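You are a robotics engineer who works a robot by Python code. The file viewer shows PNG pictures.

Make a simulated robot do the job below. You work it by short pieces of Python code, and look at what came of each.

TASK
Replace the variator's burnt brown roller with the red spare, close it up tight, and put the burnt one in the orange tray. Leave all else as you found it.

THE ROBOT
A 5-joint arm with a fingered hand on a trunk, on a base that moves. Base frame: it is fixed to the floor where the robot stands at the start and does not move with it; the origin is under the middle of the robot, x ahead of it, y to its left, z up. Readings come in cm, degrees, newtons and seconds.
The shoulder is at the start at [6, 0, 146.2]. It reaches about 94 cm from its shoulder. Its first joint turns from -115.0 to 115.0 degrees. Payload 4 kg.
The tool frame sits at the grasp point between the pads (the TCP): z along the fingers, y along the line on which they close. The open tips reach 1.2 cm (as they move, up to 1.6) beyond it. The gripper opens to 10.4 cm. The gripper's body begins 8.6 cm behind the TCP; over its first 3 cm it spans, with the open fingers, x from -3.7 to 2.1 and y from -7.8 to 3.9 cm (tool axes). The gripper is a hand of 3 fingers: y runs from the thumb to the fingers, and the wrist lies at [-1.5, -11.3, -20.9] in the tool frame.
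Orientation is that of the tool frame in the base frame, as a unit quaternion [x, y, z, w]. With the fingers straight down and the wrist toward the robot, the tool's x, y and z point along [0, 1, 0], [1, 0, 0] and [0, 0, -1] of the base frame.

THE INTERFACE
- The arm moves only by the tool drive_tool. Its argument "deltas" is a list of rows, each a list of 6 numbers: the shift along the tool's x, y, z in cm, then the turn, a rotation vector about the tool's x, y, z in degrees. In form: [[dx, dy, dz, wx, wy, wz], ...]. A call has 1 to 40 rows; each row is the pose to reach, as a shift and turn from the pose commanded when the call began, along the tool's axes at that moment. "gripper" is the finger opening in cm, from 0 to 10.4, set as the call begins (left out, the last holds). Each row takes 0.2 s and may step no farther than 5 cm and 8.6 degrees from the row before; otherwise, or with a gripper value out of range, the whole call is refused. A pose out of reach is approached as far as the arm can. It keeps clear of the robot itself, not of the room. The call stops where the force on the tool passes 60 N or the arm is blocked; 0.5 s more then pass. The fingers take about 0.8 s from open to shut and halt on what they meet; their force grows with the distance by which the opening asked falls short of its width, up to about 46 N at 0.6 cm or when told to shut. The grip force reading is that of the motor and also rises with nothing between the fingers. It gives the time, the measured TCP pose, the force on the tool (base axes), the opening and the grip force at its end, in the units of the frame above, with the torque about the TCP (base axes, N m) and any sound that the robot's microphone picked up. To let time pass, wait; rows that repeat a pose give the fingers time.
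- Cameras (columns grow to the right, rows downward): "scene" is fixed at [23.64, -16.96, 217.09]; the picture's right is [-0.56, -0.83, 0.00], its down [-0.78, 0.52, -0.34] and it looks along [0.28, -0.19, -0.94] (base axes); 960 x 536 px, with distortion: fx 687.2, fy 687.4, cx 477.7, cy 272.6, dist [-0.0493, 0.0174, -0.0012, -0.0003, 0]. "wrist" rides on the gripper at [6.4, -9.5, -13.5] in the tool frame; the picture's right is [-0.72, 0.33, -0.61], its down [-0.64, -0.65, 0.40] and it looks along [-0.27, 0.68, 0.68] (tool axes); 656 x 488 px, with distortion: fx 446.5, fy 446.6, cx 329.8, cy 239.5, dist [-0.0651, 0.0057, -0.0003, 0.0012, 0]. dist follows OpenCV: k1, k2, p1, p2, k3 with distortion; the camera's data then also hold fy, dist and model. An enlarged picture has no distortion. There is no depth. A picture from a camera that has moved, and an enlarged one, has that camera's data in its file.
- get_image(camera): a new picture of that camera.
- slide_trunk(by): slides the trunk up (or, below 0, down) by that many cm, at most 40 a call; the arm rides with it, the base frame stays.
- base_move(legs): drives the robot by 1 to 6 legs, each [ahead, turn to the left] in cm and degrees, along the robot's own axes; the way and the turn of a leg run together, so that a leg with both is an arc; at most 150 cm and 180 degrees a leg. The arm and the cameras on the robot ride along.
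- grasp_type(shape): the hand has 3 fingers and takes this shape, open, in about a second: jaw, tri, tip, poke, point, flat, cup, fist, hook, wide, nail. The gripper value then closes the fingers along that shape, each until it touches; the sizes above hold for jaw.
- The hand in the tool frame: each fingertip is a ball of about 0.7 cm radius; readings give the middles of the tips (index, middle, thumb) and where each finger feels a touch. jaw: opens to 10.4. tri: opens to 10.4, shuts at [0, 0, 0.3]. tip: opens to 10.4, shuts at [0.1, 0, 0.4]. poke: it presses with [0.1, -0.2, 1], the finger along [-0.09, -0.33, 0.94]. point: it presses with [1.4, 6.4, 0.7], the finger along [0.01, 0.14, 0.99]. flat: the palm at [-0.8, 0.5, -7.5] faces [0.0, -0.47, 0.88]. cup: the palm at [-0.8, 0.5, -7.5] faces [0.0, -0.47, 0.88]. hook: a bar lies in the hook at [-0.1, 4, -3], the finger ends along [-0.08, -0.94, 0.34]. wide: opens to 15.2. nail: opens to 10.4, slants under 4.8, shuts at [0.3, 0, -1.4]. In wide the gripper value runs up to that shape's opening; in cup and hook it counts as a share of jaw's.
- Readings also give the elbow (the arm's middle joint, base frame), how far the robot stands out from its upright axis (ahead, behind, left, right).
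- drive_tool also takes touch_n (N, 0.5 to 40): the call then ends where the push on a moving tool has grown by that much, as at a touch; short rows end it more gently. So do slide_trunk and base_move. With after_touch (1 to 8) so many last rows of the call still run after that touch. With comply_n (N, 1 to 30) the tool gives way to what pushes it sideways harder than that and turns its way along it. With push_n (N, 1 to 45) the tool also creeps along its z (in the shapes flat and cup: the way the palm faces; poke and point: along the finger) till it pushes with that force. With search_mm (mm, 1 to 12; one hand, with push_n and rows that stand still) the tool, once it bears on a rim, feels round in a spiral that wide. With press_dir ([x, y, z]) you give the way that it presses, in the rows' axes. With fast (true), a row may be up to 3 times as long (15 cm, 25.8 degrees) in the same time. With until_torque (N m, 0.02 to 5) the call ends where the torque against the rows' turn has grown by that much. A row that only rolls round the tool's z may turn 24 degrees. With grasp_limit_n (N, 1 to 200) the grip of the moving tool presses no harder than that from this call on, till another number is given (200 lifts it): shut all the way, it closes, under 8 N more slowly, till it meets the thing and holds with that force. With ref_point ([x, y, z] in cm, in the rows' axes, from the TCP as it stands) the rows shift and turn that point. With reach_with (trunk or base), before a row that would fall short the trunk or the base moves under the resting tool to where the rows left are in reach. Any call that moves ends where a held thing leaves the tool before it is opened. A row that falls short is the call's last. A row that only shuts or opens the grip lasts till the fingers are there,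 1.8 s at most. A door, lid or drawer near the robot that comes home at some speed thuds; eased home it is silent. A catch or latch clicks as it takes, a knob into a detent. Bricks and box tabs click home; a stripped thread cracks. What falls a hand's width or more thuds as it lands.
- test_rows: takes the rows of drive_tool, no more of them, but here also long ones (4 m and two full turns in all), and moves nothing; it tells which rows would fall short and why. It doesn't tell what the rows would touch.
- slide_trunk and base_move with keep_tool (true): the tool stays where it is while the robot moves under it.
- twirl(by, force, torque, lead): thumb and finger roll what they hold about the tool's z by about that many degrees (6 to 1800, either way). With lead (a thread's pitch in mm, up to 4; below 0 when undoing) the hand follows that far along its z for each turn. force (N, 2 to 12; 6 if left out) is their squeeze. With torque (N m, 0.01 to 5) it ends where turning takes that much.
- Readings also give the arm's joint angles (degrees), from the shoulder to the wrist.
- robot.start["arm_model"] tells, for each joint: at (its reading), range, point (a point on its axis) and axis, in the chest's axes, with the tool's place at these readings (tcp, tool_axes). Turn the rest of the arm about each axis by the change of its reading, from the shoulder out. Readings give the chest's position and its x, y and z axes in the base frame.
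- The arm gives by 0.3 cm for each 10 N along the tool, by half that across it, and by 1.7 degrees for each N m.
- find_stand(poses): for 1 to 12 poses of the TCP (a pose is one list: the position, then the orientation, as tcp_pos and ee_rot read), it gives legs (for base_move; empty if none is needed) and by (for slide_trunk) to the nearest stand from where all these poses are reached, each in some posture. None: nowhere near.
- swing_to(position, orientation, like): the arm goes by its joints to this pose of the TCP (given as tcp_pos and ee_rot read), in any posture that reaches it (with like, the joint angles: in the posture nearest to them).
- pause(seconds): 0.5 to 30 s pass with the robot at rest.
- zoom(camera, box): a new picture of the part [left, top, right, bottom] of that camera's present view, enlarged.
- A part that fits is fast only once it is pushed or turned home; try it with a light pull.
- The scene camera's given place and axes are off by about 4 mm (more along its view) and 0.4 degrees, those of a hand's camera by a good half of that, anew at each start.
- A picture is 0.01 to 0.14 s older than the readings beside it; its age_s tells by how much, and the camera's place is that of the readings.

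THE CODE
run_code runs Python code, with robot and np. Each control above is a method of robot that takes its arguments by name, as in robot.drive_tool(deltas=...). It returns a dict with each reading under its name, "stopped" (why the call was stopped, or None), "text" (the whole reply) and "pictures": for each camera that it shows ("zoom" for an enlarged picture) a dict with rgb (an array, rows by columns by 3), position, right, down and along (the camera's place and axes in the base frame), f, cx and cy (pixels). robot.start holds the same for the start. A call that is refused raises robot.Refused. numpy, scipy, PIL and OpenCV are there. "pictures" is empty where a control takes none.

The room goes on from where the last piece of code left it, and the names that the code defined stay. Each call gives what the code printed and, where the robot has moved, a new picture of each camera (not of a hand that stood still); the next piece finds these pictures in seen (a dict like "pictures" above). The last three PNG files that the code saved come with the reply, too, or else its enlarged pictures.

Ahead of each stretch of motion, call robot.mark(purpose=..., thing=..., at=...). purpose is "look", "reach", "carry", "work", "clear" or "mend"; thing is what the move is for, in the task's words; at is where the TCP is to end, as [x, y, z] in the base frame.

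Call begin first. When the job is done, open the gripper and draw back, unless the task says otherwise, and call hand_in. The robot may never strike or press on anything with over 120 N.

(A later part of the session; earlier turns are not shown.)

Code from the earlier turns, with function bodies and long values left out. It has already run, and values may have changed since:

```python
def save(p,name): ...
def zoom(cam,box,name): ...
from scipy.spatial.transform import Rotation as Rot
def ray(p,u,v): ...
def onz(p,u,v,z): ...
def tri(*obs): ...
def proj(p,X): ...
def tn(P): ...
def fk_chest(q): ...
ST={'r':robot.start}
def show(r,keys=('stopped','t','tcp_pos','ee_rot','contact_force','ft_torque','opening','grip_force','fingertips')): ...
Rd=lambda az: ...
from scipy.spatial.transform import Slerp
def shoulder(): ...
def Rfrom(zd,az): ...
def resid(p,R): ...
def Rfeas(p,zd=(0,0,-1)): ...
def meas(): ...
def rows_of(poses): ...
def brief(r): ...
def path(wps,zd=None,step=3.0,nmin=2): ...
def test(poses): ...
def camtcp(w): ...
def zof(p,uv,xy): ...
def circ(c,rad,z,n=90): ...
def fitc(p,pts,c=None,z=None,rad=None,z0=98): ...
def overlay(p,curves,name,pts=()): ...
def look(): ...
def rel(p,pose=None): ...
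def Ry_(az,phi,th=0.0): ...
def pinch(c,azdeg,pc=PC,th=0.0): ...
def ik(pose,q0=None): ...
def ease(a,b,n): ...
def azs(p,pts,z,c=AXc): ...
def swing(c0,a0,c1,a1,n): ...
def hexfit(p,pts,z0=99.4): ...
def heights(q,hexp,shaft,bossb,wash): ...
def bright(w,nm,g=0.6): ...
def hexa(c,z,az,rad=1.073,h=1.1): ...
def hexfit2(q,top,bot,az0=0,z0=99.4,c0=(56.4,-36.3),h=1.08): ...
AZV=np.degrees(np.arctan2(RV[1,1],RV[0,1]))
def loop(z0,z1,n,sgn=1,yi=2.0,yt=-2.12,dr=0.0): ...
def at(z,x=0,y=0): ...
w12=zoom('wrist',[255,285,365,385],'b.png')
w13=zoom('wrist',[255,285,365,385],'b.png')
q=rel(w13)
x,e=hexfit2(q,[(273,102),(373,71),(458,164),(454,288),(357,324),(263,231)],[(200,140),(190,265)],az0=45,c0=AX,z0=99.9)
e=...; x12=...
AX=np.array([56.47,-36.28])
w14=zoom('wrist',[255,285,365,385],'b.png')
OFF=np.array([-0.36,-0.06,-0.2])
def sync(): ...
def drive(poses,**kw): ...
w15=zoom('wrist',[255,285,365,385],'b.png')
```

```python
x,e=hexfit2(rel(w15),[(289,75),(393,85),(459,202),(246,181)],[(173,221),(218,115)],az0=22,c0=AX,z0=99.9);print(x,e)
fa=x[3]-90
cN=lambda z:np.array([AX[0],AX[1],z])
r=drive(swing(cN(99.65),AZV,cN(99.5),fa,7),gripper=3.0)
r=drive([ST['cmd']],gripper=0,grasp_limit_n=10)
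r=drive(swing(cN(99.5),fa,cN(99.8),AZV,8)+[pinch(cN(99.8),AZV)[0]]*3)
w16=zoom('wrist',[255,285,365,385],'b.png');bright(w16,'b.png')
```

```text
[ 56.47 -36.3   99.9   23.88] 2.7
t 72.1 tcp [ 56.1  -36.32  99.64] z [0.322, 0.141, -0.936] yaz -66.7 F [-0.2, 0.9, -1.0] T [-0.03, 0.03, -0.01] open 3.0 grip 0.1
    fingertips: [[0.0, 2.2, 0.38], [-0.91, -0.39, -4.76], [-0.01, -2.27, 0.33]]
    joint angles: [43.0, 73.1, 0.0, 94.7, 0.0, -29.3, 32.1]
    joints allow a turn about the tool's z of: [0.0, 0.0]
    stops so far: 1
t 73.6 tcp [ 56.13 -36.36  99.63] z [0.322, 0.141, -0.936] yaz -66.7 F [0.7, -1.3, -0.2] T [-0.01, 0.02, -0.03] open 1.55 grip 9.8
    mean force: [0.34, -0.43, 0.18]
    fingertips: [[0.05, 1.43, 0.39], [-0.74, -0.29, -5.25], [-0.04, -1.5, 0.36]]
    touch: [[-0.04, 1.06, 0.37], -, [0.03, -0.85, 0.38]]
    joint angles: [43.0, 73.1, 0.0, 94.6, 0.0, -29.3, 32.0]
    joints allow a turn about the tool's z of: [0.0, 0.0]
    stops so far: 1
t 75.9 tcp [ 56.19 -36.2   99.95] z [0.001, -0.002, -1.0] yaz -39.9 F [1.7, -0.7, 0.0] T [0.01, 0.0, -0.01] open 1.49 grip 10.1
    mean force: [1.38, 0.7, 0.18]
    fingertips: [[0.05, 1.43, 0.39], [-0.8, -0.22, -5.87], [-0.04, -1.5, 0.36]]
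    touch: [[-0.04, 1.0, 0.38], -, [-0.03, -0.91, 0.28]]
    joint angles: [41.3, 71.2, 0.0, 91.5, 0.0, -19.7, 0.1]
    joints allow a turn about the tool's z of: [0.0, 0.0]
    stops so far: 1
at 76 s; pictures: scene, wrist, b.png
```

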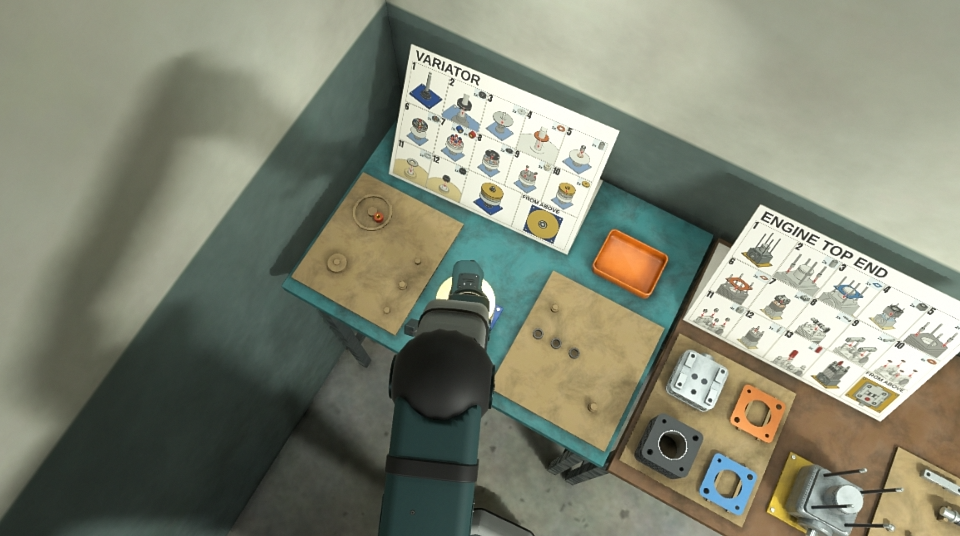

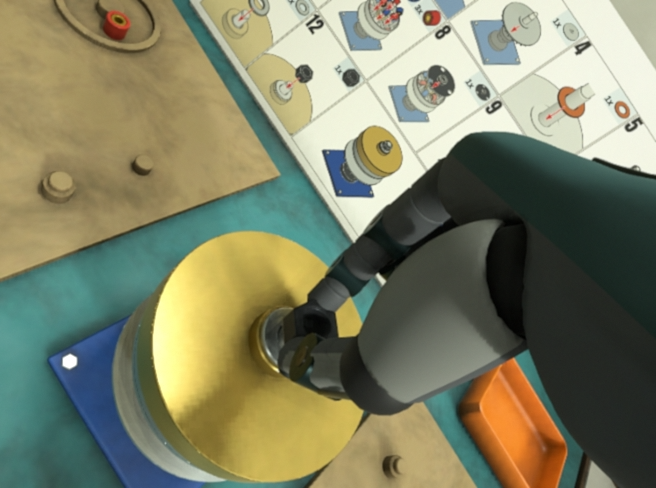

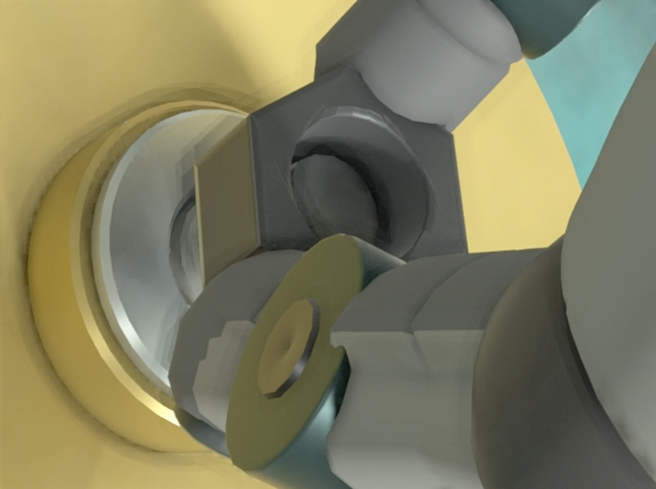

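```python
NUTP=np.array([70.9,-23.2])
robot.mark(purpose='carry',thing="variator's nut",at=[70.9,-23.2,87.3])
ps=[at(100.4),at(101.0)]
c=ST['cmd'];ST['cmd']=ps[-1];ps+=path([[AX[0],AX[1],104.5],[66,-27.5,103],[NUTP[0],NUTP[1],96],[NUTP[0],NUTP[1],89.3]],step=2.8);ST['cmd']=c
test(ps[:40])
r=drive(ps)
W17=look()
w17=zoom('wrist',[255,285,365,385],'b.png');bright(w17,'b.png')
```

```text
every row is in reach
fingertips at the last pose, as now bent (base frame): [[71.9, -23.9, 88.8], [70.1, -24.0, 95.1], [69.2, -22.7, 88.9]]
t 80.2 tcp [ 70.59 -23.26  89.18] z [-0.001, 0.002, -1.0] yaz -22.6 F [0.0, -0.3, -0.2] T [0.0, -0.03, -0.03] open 1.43 grip 10.8
    fingertips: [[0.05, 1.43, 0.39], [-0.8, -0.22, -5.87], [-0.04, -1.5, 0.36]]
    touch: [[0.0, 1.01, 0.46], -, [-0.03, -0.94, 0.22]]
    joint angles: [23.9, 95.0, 0.0, 56.6, 0.0, -8.6, 0.1]
    joints allow a turn about the tool's z of: [0.0, 0.0]
    stops so far: 1
cam tcp [ 70.78 -23.24  89.13] cmd [ 70.9 -23.2  89.3] rot err [-0.1   0.13  0.28]
at 80 s; pictures: scene, wrist, b.png
```

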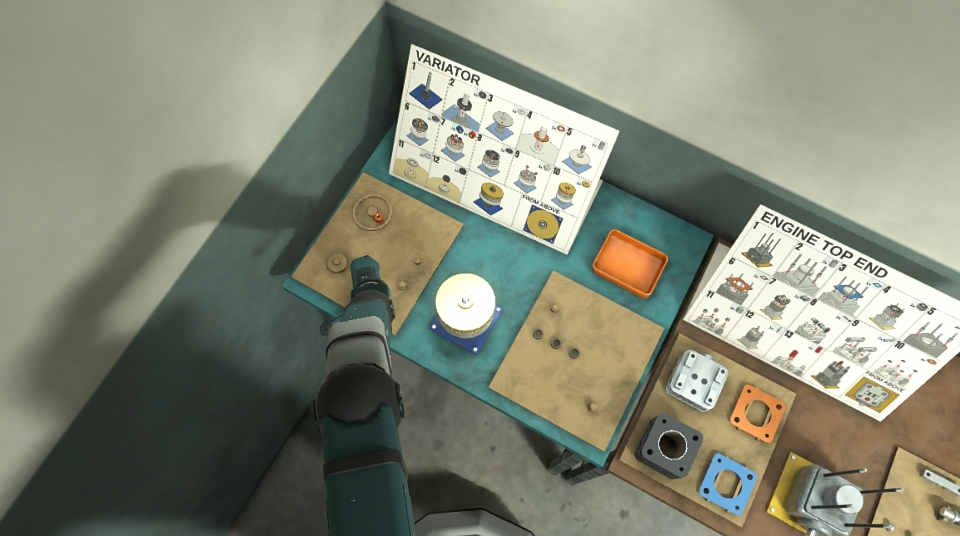

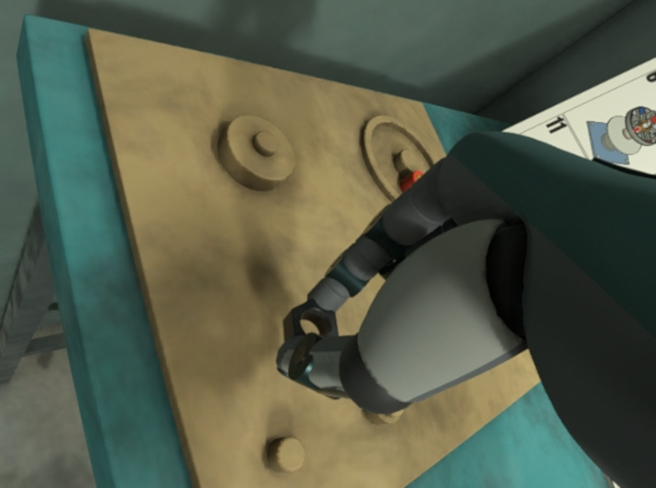

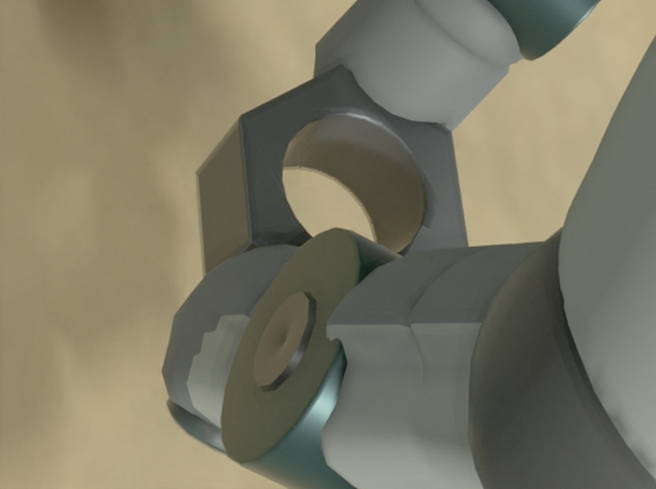

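```python
def vert(z,step=0.4,xy=None):
    p0,R0=ST['cmd'];n=max(1,int(np.ceil(abs(z-p0[2])/step)))
    tgt=np.array([p0[0],p0[1],z]) if xy is None else np.array([xy[0],xy[1],z])
    return [(p0+(tgt-p0)*(k+1)/n,R0) for k in range(n)]
r=drive(vert(86.4,0.3),touch_n=3)
print(ST['cmd'][0]);W18=look()
w18=zoom('wrist',[255,285,365,385],'b.png');bright(w18,'b.png')
s18=zoom('scene',[445,280,485,315],'c.png')
```

```text
t 82.5 tcp [ 70.62 -23.35  87.08] z [0.002, 0.001, -1.0] yaz -22.6 F [0.5, -0.2, 0.9] T [0.04, -0.02, -0.01] open 1.43 grip 9.5
    fingertips: [[0.05, 1.43, 0.39], [-0.8, -0.22, -5.87], [0.22, -1.46, 0.3]]
    touch: [[0.11, 0.99, 0.32], -, [0.05, -0.93, 0.24]]
    joint angles: [24.0, 99.5, 0.0, 50.9, 0.0, -7.4, 0.1]
    joints allow a turn about the tool's z of: [0.0, 0.0]
    stops so far: 1
    stopped in row 9: the force on the tool changed by as much as was asked; the commanded pose now lies on the row's line, as far along as the tool got
[ 70.9  -23.2   87.28]
cam tcp [ 70.71 -23.21  87.07] cmd [ 70.9  -23.2   87.28] rot err [-0.16  0.04  0.41]
at 83 s; pictures: scene, wrist, b.png, c.png
```

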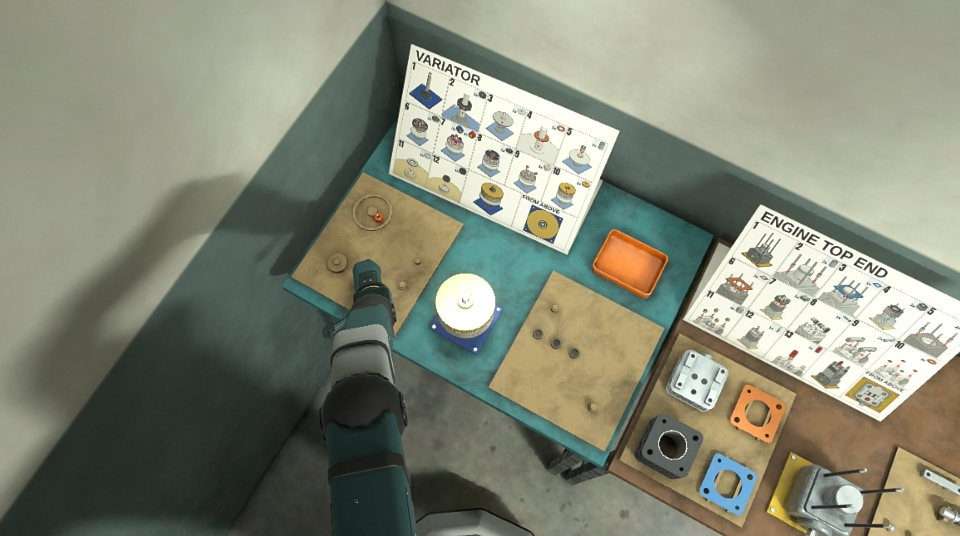

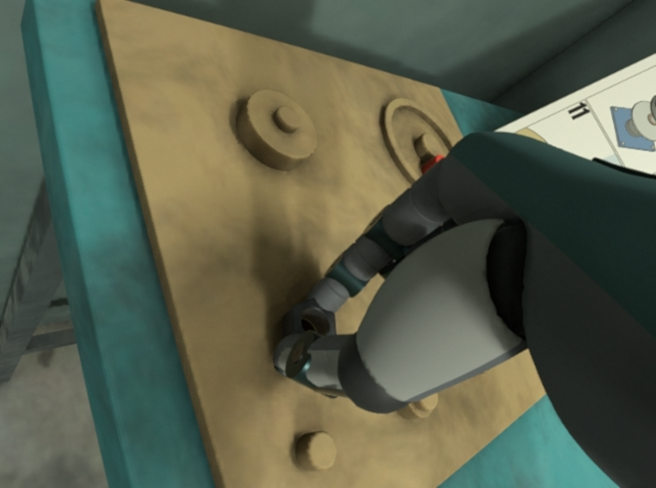

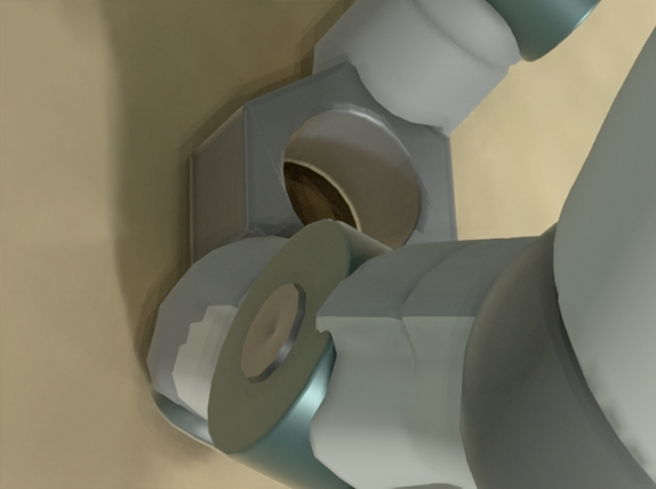

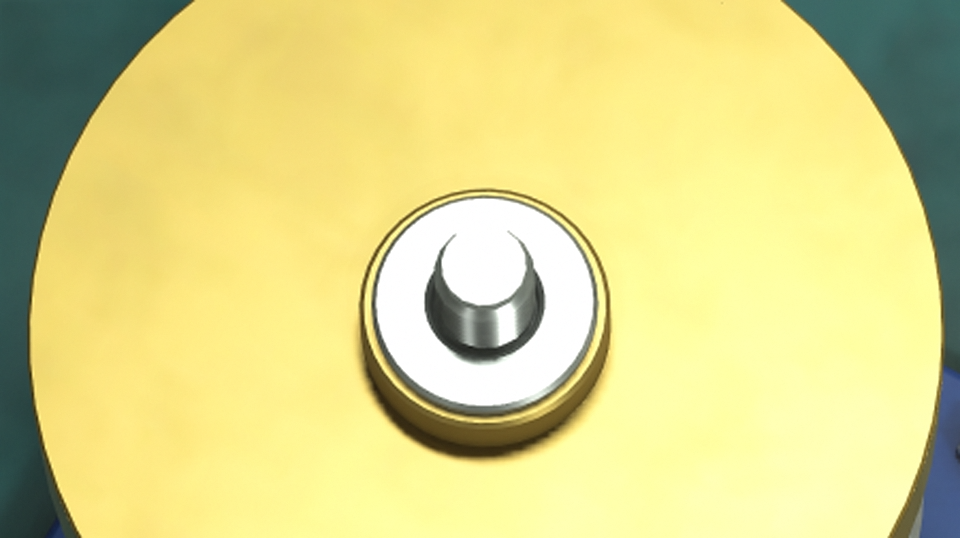

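```python
NUTZ=ST['cmd'][0][2];NUTPOSE=ST['cmd']
robot.mark(purpose='clear',thing="variator's nut",at=[70.9,-23.2,89])
r=drive([ST['cmd']]*2+vert(88.6,0.7),gripper=3.2)
w19=rel(zoom('wrist',[235,285,365,405],'a.png'));bright(w19,'a.png')
robot.mark(purpose='reach',thing="variator's cover",at=[56.5,-36.3,96.8])
r=drive(path([[NUTP[0],NUTP[1],97],[65,-28.5,104.5],[AX[0],AX[1],102.5]]))
r=robot.grasp_type(shape='wide');ST['r']=r;brief(r)
W20=look()
```

```text
t 84.5 tcp [ 70.64 -23.28  88.3 ] z [0.0, 0.0, -1.0] yaz -22.6 F [0.2, -0.2, -0.6] T [0.02, -0.02, -0.01] open 3.22 grip 0.1
    fingertips: [[-0.01, 2.25, 0.41], [-0.93, -0.38, -4.71], [-0.01, -2.41, 0.23]]
    joint angles: [24.0, 96.6, 0.0, 54.6, 0.0, -8.3, 0.1]
    joints allow a turn about the tool's z of: [0.0, 0.0]
    stops so far: 1
t 88.0 tcp [ 56.02 -36.39 102.34] z [-0.004, 0.003, -1.0] yaz -39.8 F [0.2, 1.0, 0.2] T [0.01, 0.0, -0.01] open 3.22 grip 0.1
    fingertips: [[-0.01, 2.25, 0.41], [-0.93, -0.38, -4.71], [-0.01, -2.41, 0.23]]
    joint angles: [41.3, 67.4, 0.0, 94.1, 0.0, -18.2, -0.1]
    joints allow a turn about the tool's z of: [0.0, 0.0]
    stops so far: 1
t 88.9 tcp [ 56.02 -36.39 102.35] z [-0.001, 0.002, -1.0] yaz -39.8 F [-1.4, 0.1, 0.3] T [-0.02, 0.0, 0.04] open 14.85 grip 0.1
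    fingertips: [[0.46, 8.18, -1.36], [-1.1, 8.13, -1.19], [-0.11, -8.18, -1.31]]
    joint angles: [41.3, 67.4, 0.0, 94.1, 0.0, -18.2, -0.1]
    stops so far: 1
cam tcp [ 56.34 -36.26 102.34] cmd [ 56.47 -36.28 102.5 ] rot err [0.26 0.04 0.27]
at 89 s; pictures: scene, wrist, a.png
```

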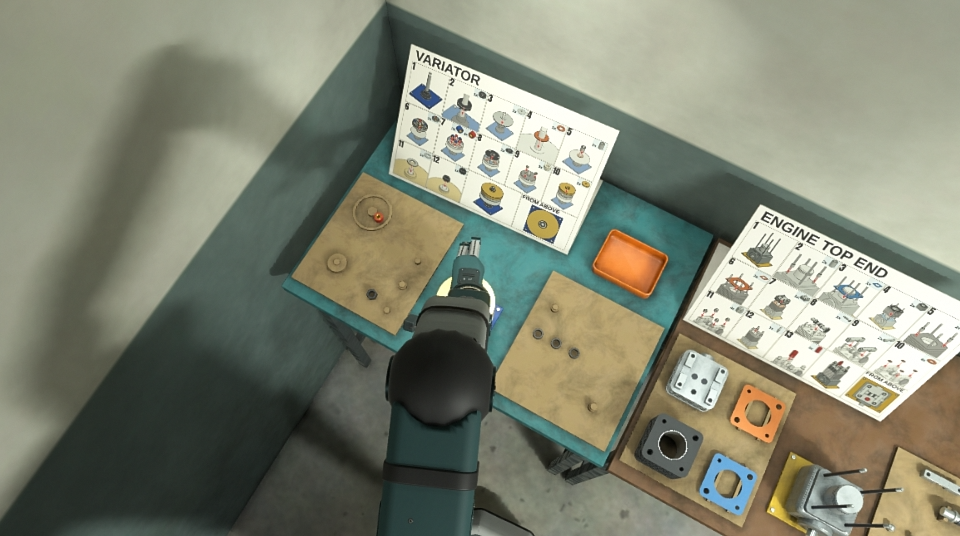

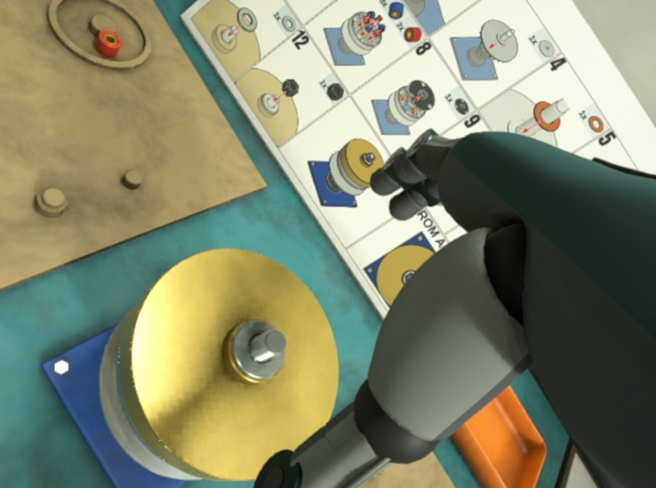

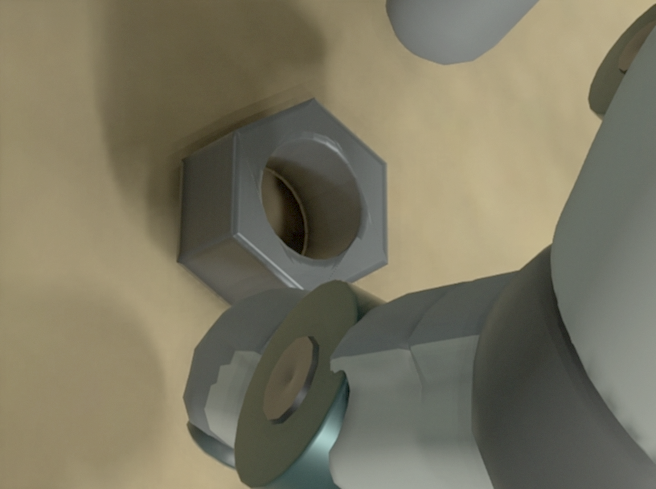

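```python
print('nut',hexfit2(w19,[(314,98),(387,162),(388,262),(234,233),(235,132)],[(183,160),(178,261)],az0=5,c0=NUTP,z0=87.3))
w20=rel(zoom('wrist',[80,240,350,488],'a.png'))
w20b=rel(zoom('wrist',[210,305,310,395],'b.png'))
overlay(w20,[circ(AX,5.42,97.3),circ(AX,5.42,95.7),circ(AX,1.3,98.3),circ(AX,0.5,99.6)],'a.png')
```

```text
nut (array([ 70.88, -23.21,  87.25,   4.51]), 2.2)
at 89 s; pictures: b.png, a.png
```

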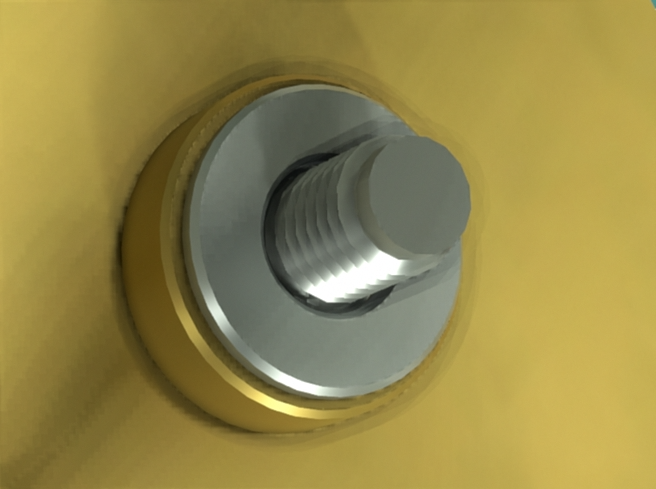

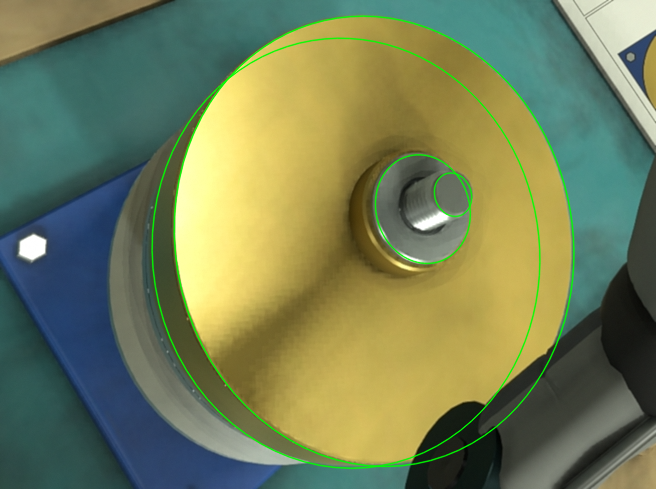

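```python
r=drive([at(z,0.15,0) for z in ease(102.5,96.4,8)],gripper=12.4,touch_n=6)
W21=look()
```

```text
t 91.7 tcp [ 56.27 -36.25  96.25] z [-0.006, 0.004, -1.0] yaz -39.7 F [0.6, 0.2, -0.9] T [0.04, -0.03, 0.0] open 12.45 grip 0.0
    fingertips: [[0.62, 6.97, -0.29], [-1.1, 6.87, -0.24], [0.01, -6.88, -0.41]]
    joint angles: [41.2, 77.0, 0.0, 86.4, 0.0, -20.0, 0.1]
    joints allow a turn about the tool's z of: [0.0, 0.0]
    stops so far: 1
cam tcp [ 56.41 -36.25  96.29] cmd [ 56.57 -36.16  96.4 ] rot err [0.26 0.11 0.42]
at 92 s; pictures: scene, wrist
```

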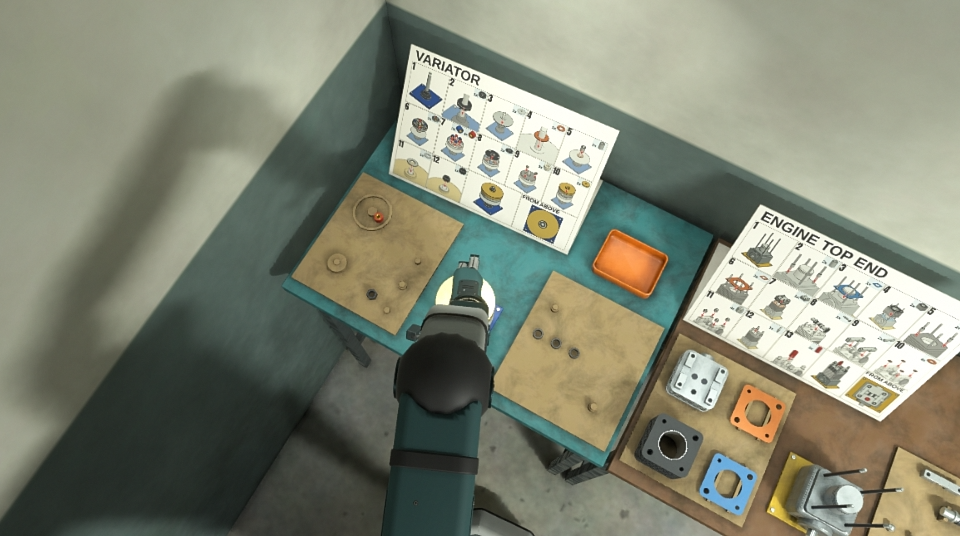

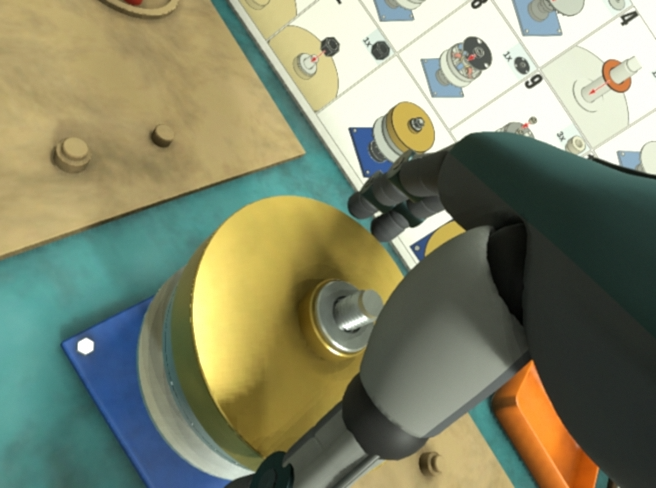

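```python
COVZ=96.55
r=drive([at(COVZ,0.15,0)]*4,gripper=9.0,grasp_limit_n=16)
W22=look();w22=rel(zoom('wrist',[280,255,400,375],'a.png'))
robot.mark(purpose='carry',thing="variator's cover with its washer",at=[36.7,-57.7,87.2])
r=drive([at(z,0.15,0) for z in (96.7,96.9,97.2,97.5,97.5,97.5)],touch_n=12)
w23=rel(zoom('wrist',[280,255,400,375],'b.png'))
```

```text
t 93.0 tcp [ 56.52 -36.33  96.65] z [0.004, 0.002, -1.0] yaz -39.8 F [4.8, -2.8, 5.2] T [0.01, -0.04, -0.03] open 9.62 grip 16.0
    mean force: [2.31, -0.95, 2.79]
    fingertips: [[0.65, 5.84, 0.24], [-1.18, 5.67, 0.4], [-0.06, -6.22, 0.03]]
    touch: [[0.64, 5.17, 0.02], [-0.97, 5.19, 0.39], [-0.05, -5.64, -0.2]]
    joint angles: [41.1, 76.6, 0.0, 86.8, 0.0, -20.5, 0.1]
    joints allow a turn about the tool's z of: [0.0, 0.0]
    stops so far: 1
cam tcp [ 56.64 -36.32  96.65] cmd [ 56.57 -36.16  96.55] rot err [-0.26  0.1   0.41]
t 94.7 tcp [ 55.91 -35.79  97.7 ] z [0.011, -0.006, -1.0] yaz -39.8 F [-7.5, 4.6, 7.7] T [-0.27, -0.4, -0.07] open 8.67 grip 15.8
    mean force: [-4.66, 4.02, 8.64]
    fingertips: [[0.56, 4.26, 0.51], [-1.06, 4.46, 0.38], [0.02, -5.12, 0.45]]
    touch: [[0.93, 4.55, 1.21], [-0.74, 4.53, 1.29], [0.01, -4.95, 0.29]]
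    joint angles: [41.0, 74.8, 0.0, 89.6, 0.0, -22.2, 0.4]
    joints allow a turn about the tool's z of: [0.0, 0.0]
    stops so far: 1
    stopped in row 6: the force on the tool changed by as much as was asked; the commanded pose now lies on the row's line, as far along as the tool got
at 95 s; pictures: scene, wrist, a.png, b.png
```

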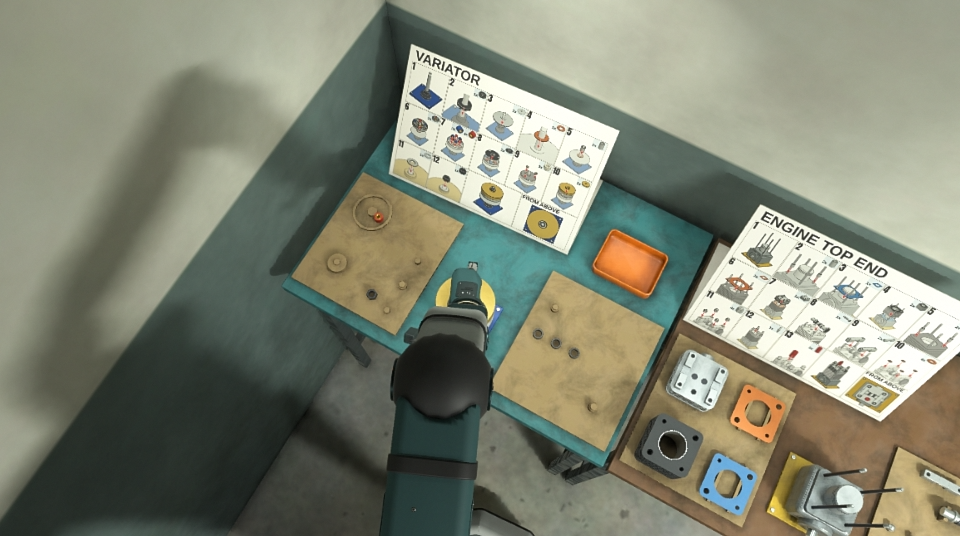

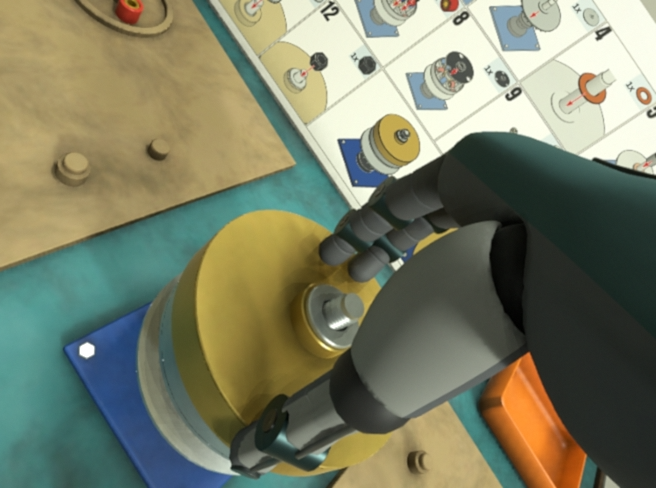

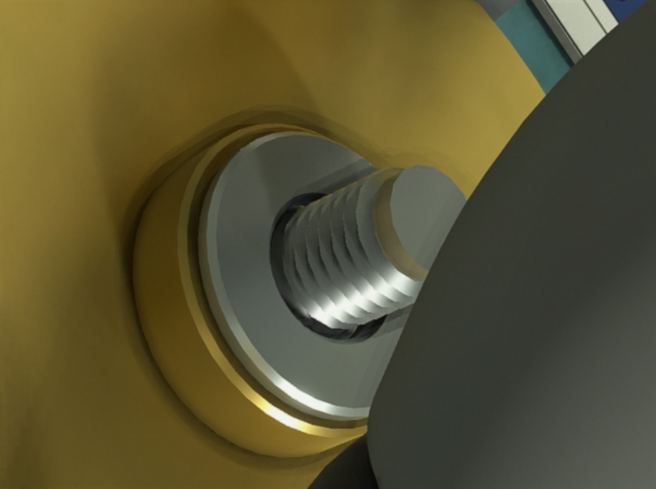

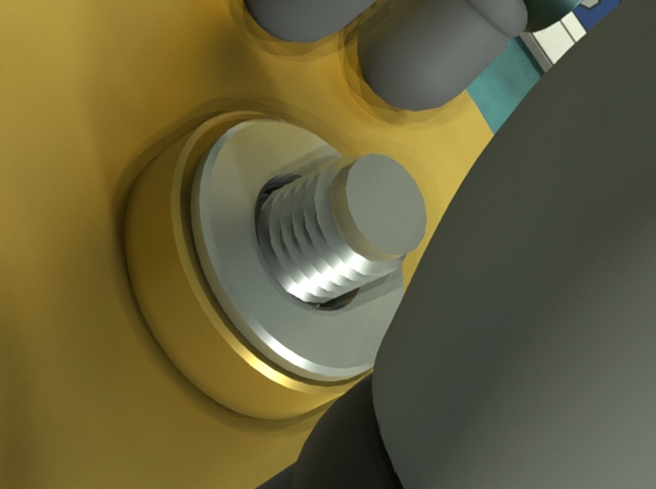

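```python
print(ST['cmd'][0]);W23=seen['wrist']
robot.mark(purpose='mend',thing="variator's cover",at=[56.6,-36.2,96.3])
r=drive([at(z,0.15,0) for z in (97.3,97.2,97.2,97.2,97.1,96.9,96.6,96.3,96.3,96.3)],gripper=12.2)
W24=look();w24=rel(zoom('wrist',[280,255,400,375],'b.png'))
overlay(rel(W24),[circ(AX,5.42,97.3),circ(AX,5.42,95.7),circ(AX,1.3,98.3),circ(AX,0.5,99.6)],'a.png')
```

```text
[ 56.57 -36.16  97.5 ]
t 97.0 tcp [ 56.31 -36.11  96.3 ] z [0.005, -0.002, -1.0] yaz -39.7 F [0.0, 0.8, -0.1] T [0.04, 0.01, -0.01] open 12.29 grip 0.1
    mean force: [0.15, -0.06, -0.59]
    fingertips: [[0.6, 6.66, -0.22], [-1.15, 6.81, -0.15], [-0.02, -6.92, -0.25]]
    joint angles: [41.1, 77.0, 0.0, 86.9, 0.0, -21.2, 0.2]
    joints allow a turn about the tool's z of: [0.0, 0.0]
    stops so far: 1
cam tcp [ 56.35 -36.07  96.19] cmd [ 56.57 -36.16  96.3 ] rot err [-0.24  0.24  0.48]
at 97 s; pictures: scene, wrist, b.png, a.png
```

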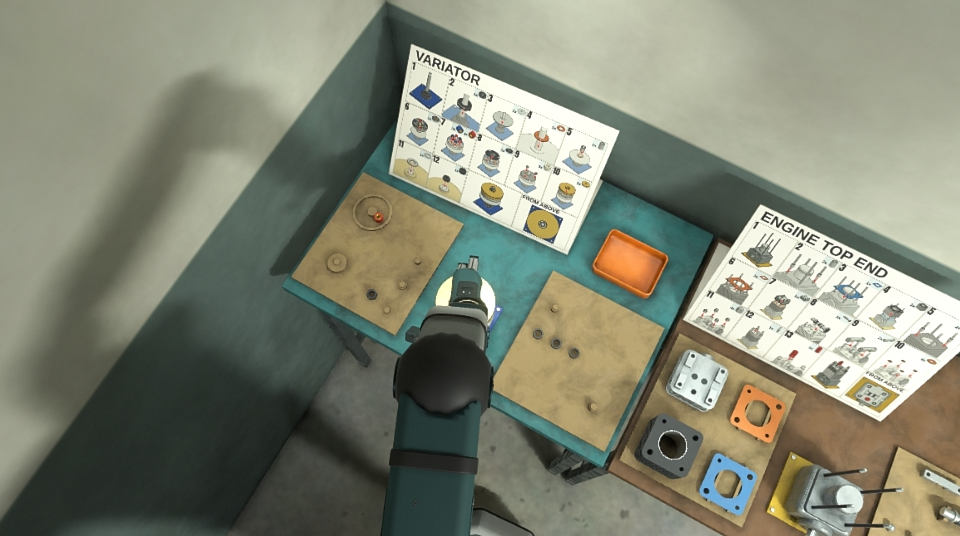

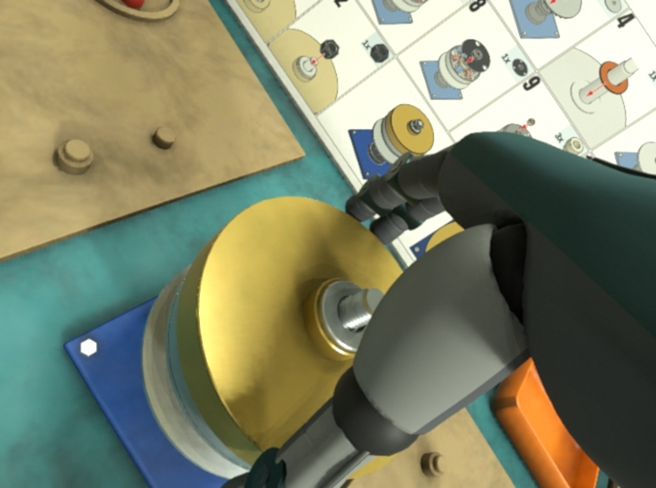

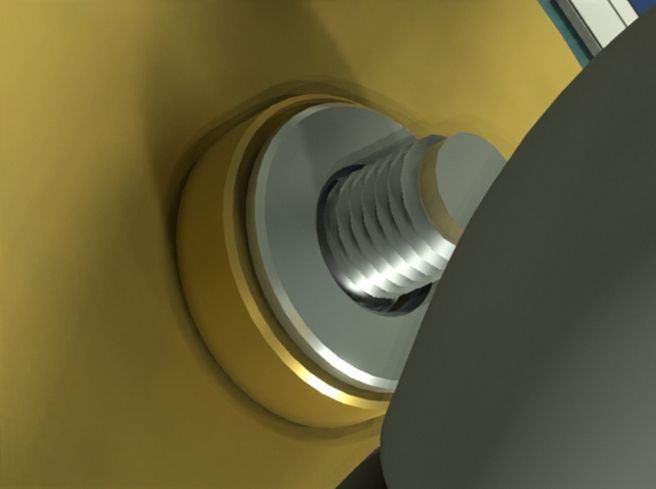

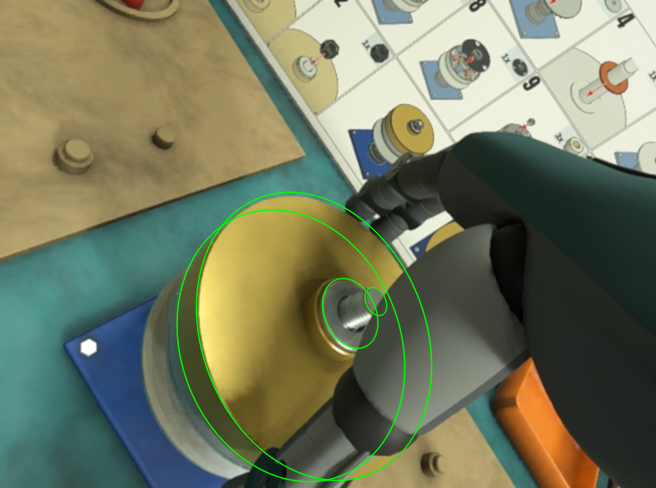

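```python
r=drive([at(z,0.15*(99.4-z)/3.1,0) for z in ease(96.3,99.4,4)])
r=robot.grasp_type(shape='nail');ST['r']=r;brief(r)
r=drive([at(99.4)]*1,gripper=4.0)
W25=look();w25=rel(zoom('wrist',[240,230,420,400],'b.png'))
overlay(rel(W25),[circ(AX,5.42,97.3),circ(AX,5.42,95.7),circ(AX,1.3,98.3),circ(AX,0.5,99.6)],'a.png')
```

```text
t 98.2 tcp [ 56.08 -36.34  99.34] z [0.004, -0.003, -1.0] yaz -39.9 F [0.0, 0.1, -0.5] T [-0.02, 0.01, 0.0] open 12.29 grip 0.1
    fingertips: [[0.6, 6.66, -0.22], [-1.15, 6.81, -0.15], [-0.02, -6.92, -0.25]]
    joint angles: [41.2, 72.1, 0.0, 91.1, 0.0, -20.4, 0.1]
    joints allow a turn about the tool's z of: [0.0, 0.0]
    stops so far: 1
t 99.1 tcp [ 56.09 -36.35  99.34] z [0.004, -0.003, -1.0] yaz -39.9 F [0.2, 0.9, -0.2] T [0.0, 0.03, -0.01] open 9.23 grip 0.0
    fingertips: [[0.1, 5.89, 0.25], [-0.9, -0.29, -4.45], [-0.03, -5.98, 0.27]]
    joint angles: [41.2, 72.1, 0.0, 91.0, 0.0, -20.4, 0.1]
    stops so far: 1
t 100.7 tcp [ 56.09 -36.35  99.34] z [0.004, -0.003, -1.0] yaz -39.9 F [-0.4, 0.1, -0.1] T [0.0, 0.0, -0.01] open 3.83 grip 0.1
    mean force: [-0.02, 0.08, -0.16]
    fingertips: [[0.19, 2.38, -1.52], [-0.91, -0.24, -4.89], [0.1, -2.4, -1.64]]
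    joint angles: [41.2, 72.1, 0.0, 91.0, 0.0, -20.4, 0.1]
    joints allow a turn about the tool's z of: [0.0, 0.0]
    stops so far: 1
cam tcp [ 56.2  -36.07  99.4 ] cmd [ 56.47 -36.28  99.4 ] rot err [-0.26  0.16  0.35]
at 101 s; pictures: scene, wrist, b.png, a.png
```

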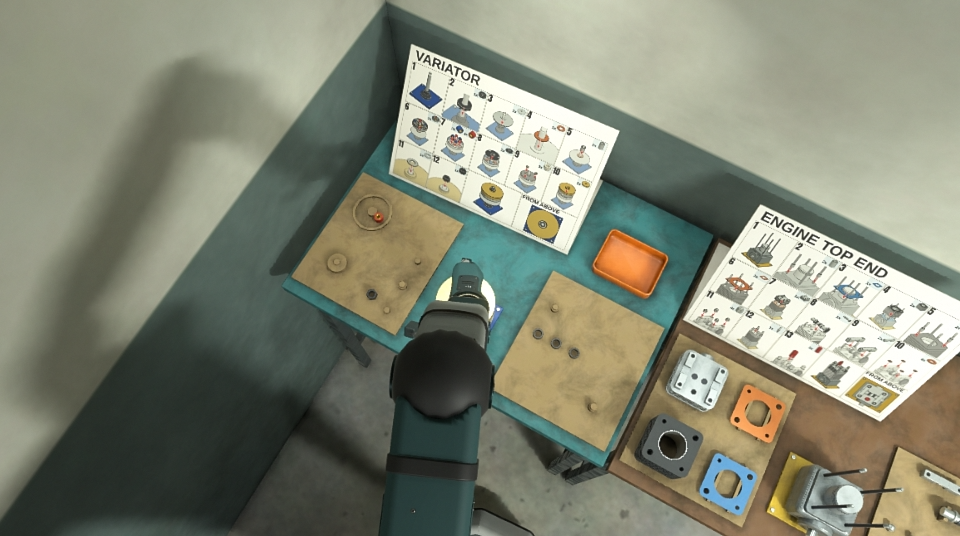

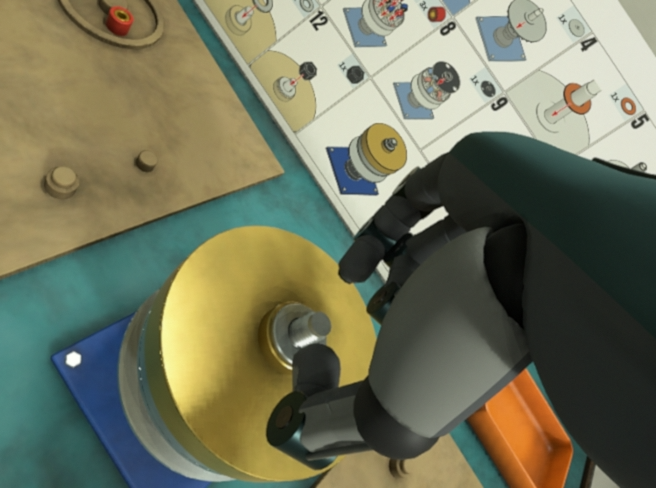

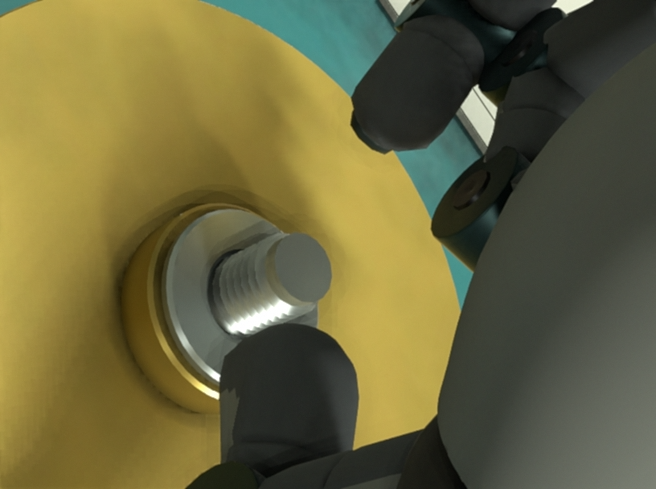

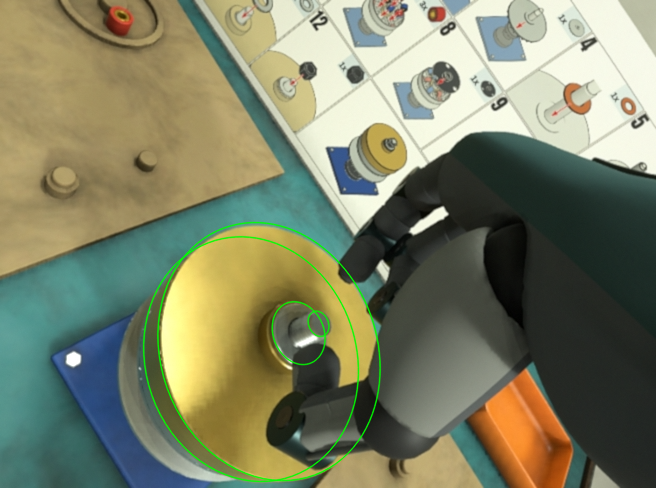

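```python
robot.mark(purpose='reach',thing="variator's cover",at=[56.4,-36.4,96.5])
r=drive([at(z,-0.13,0) for z in np.r_[99.0,98.4,97.8,97.4,np.arange(97.1,95.8,-0.25)]],gripper=4.5,touch_n=3)
print(ST['cmd'][0]);W26=look();w26=rel(zoom('wrist',[260,230,420,380],'b.png'));bright(w26,'b.png')
```

```text
t 102.9 tcp [ 56.15 -36.3   96.75] z [0.004, -0.005, -1.0] yaz -39.9 F [0.3, -0.7, 2.2] T [0.01, -0.03, 0.03] open 4.44 grip 0.1
    fingertips: [[0.09, 2.91, -1.36], [-0.92, -0.48, -4.72], [0.1, -3.05, -1.46]]
    touch: [-, [-0.58, 0.16, -2.55], -]
    joint angles: [41.3, 76.2, 0.0, 87.7, 0.0, -21.1, 0.1]
    joints allow a turn about the tool's z of: [0.0, 0.0]
    stops so far: 1
    stopped in row 9: the force on the tool changed by as much as was asked; the commanded pose now lies on the row's line, as far along as the tool got
[ 56.39 -36.38  96.95]
cam tcp [ 56.25 -36.25  96.86] cmd [ 56.39 -36.38  96.95] rot err [-0.4   0.11  0.32]
at 103 s; pictures: scene, wrist, b.png
```

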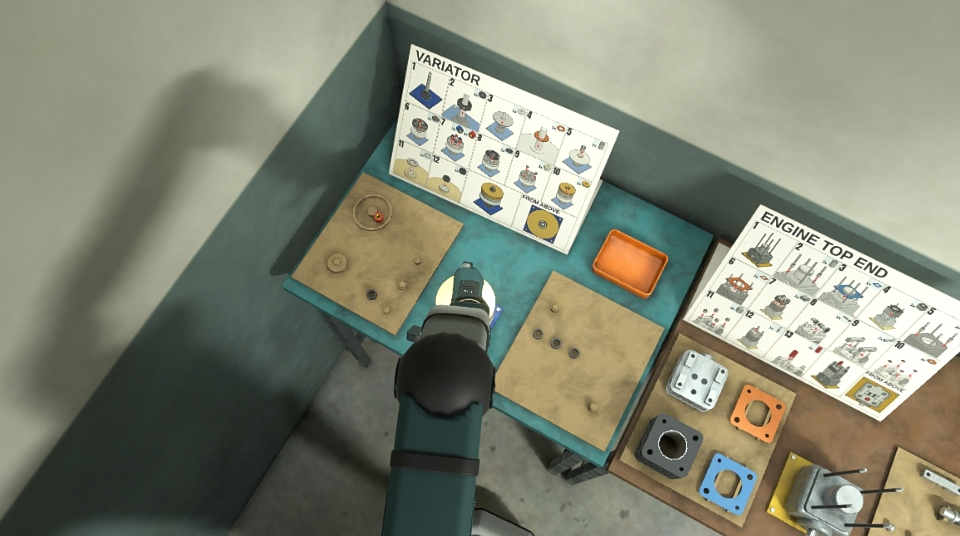

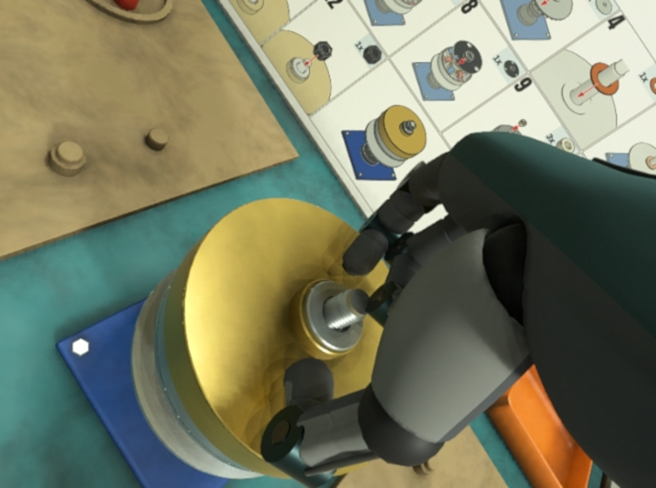

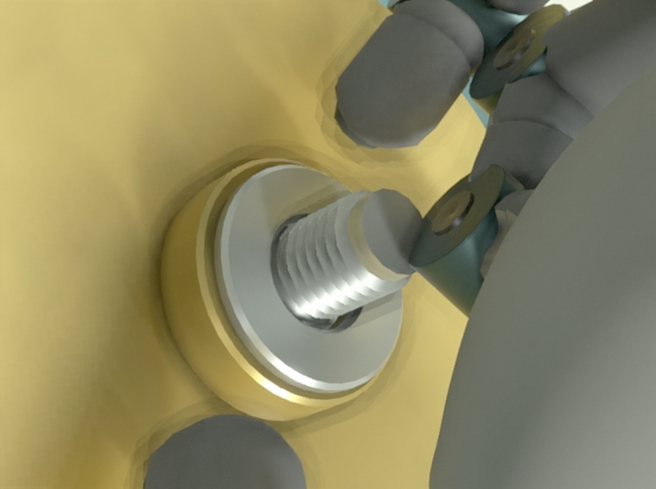

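```python
robot.mark(purpose='mend',thing="variator's cover",at=[56.5,-36.3,98.3])
r=drive([at(z,0,0) for z in (97.6,98.5,99.2)])
r=robot.grasp_type(shape='tri');ST['r']=r;brief(r)
r=drive([at(99.2)]*2+[at(z) for z in np.arange(99.0,97.7,-0.2)],gripper=4.0,touch_n=3)
print(ST['cmd'][0]);W27=look();w27=rel(zoom('wrist',[240,250,400,400],'b.png'));bright(w27,'b.png')
```

```text
t 103.9 tcp [ 55.98 -36.01  98.94] z [0.004, -0.0, -1.0] yaz -39.8 F [-0.6, 0.4, 0.4] T [0.02, -0.02, 0.02] open 4.44 grip 0.1
    fingertips: [[0.09, 2.91, -1.36], [-0.92, -0.48, -4.72], [0.1, -3.05, -1.46]]
    joint angles: [41.1, 72.6, 0.0, 90.9, 0.0, -20.8, 0.2]
    joints allow a turn about the tool's z of: [0.0, 0.0]
    stops so far: 1
t 104.8 tcp [ 55.98 -36.03  98.93] z [0.004, -0.0, -1.0] yaz -39.8 F [0.3, -0.9, 0.5] T [0.01, 0.02, 0.01] open 9.47 grip 0.0
    fingertips: [[0.74, 5.79, 0.34], [-1.02, 5.27, 0.37], [0.06, -5.85, 0.2]]
    joint angles: [41.2, 72.7, 0.0, 90.8, 0.0, -20.7, 0.1]
    stops so far: 1
t 108.2 tcp [ 56.17 -36.32  98.03] z [0.004, -0.003, -1.0] yaz -39.9 F [-0.9, -0.5, 1.5] T [-0.01, 0.03, 0.01] open 3.93 grip 0.0
    fingertips: [[0.97, 2.62, 0.36], [-0.95, 2.75, 0.4], [0.02, -2.77, 0.3]]
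    touch: [-, [-1.31, 2.65, 1.25], [0.36, -3.09, 1.29]]
    joint angles: [41.2, 74.1, 0.0, 89.4, 0.0, -20.7, 0.1]
    joints allow a turn about the tool's z of: [0.0, 0.0]
    stops so far: 1
    stopped in row 9: the force on the tool changed by as much as was asked; the commanded pose now lies on the row's line, as far along as the tool got
[ 56.47 -36.28  98.23]
cam tcp [ 56.29 -36.11  98.07] cmd [ 56.47 -36.28  98.23] rot err [-0.35  0.13  0.38]
at 108 s; pictures: scene, wrist, b.png
```

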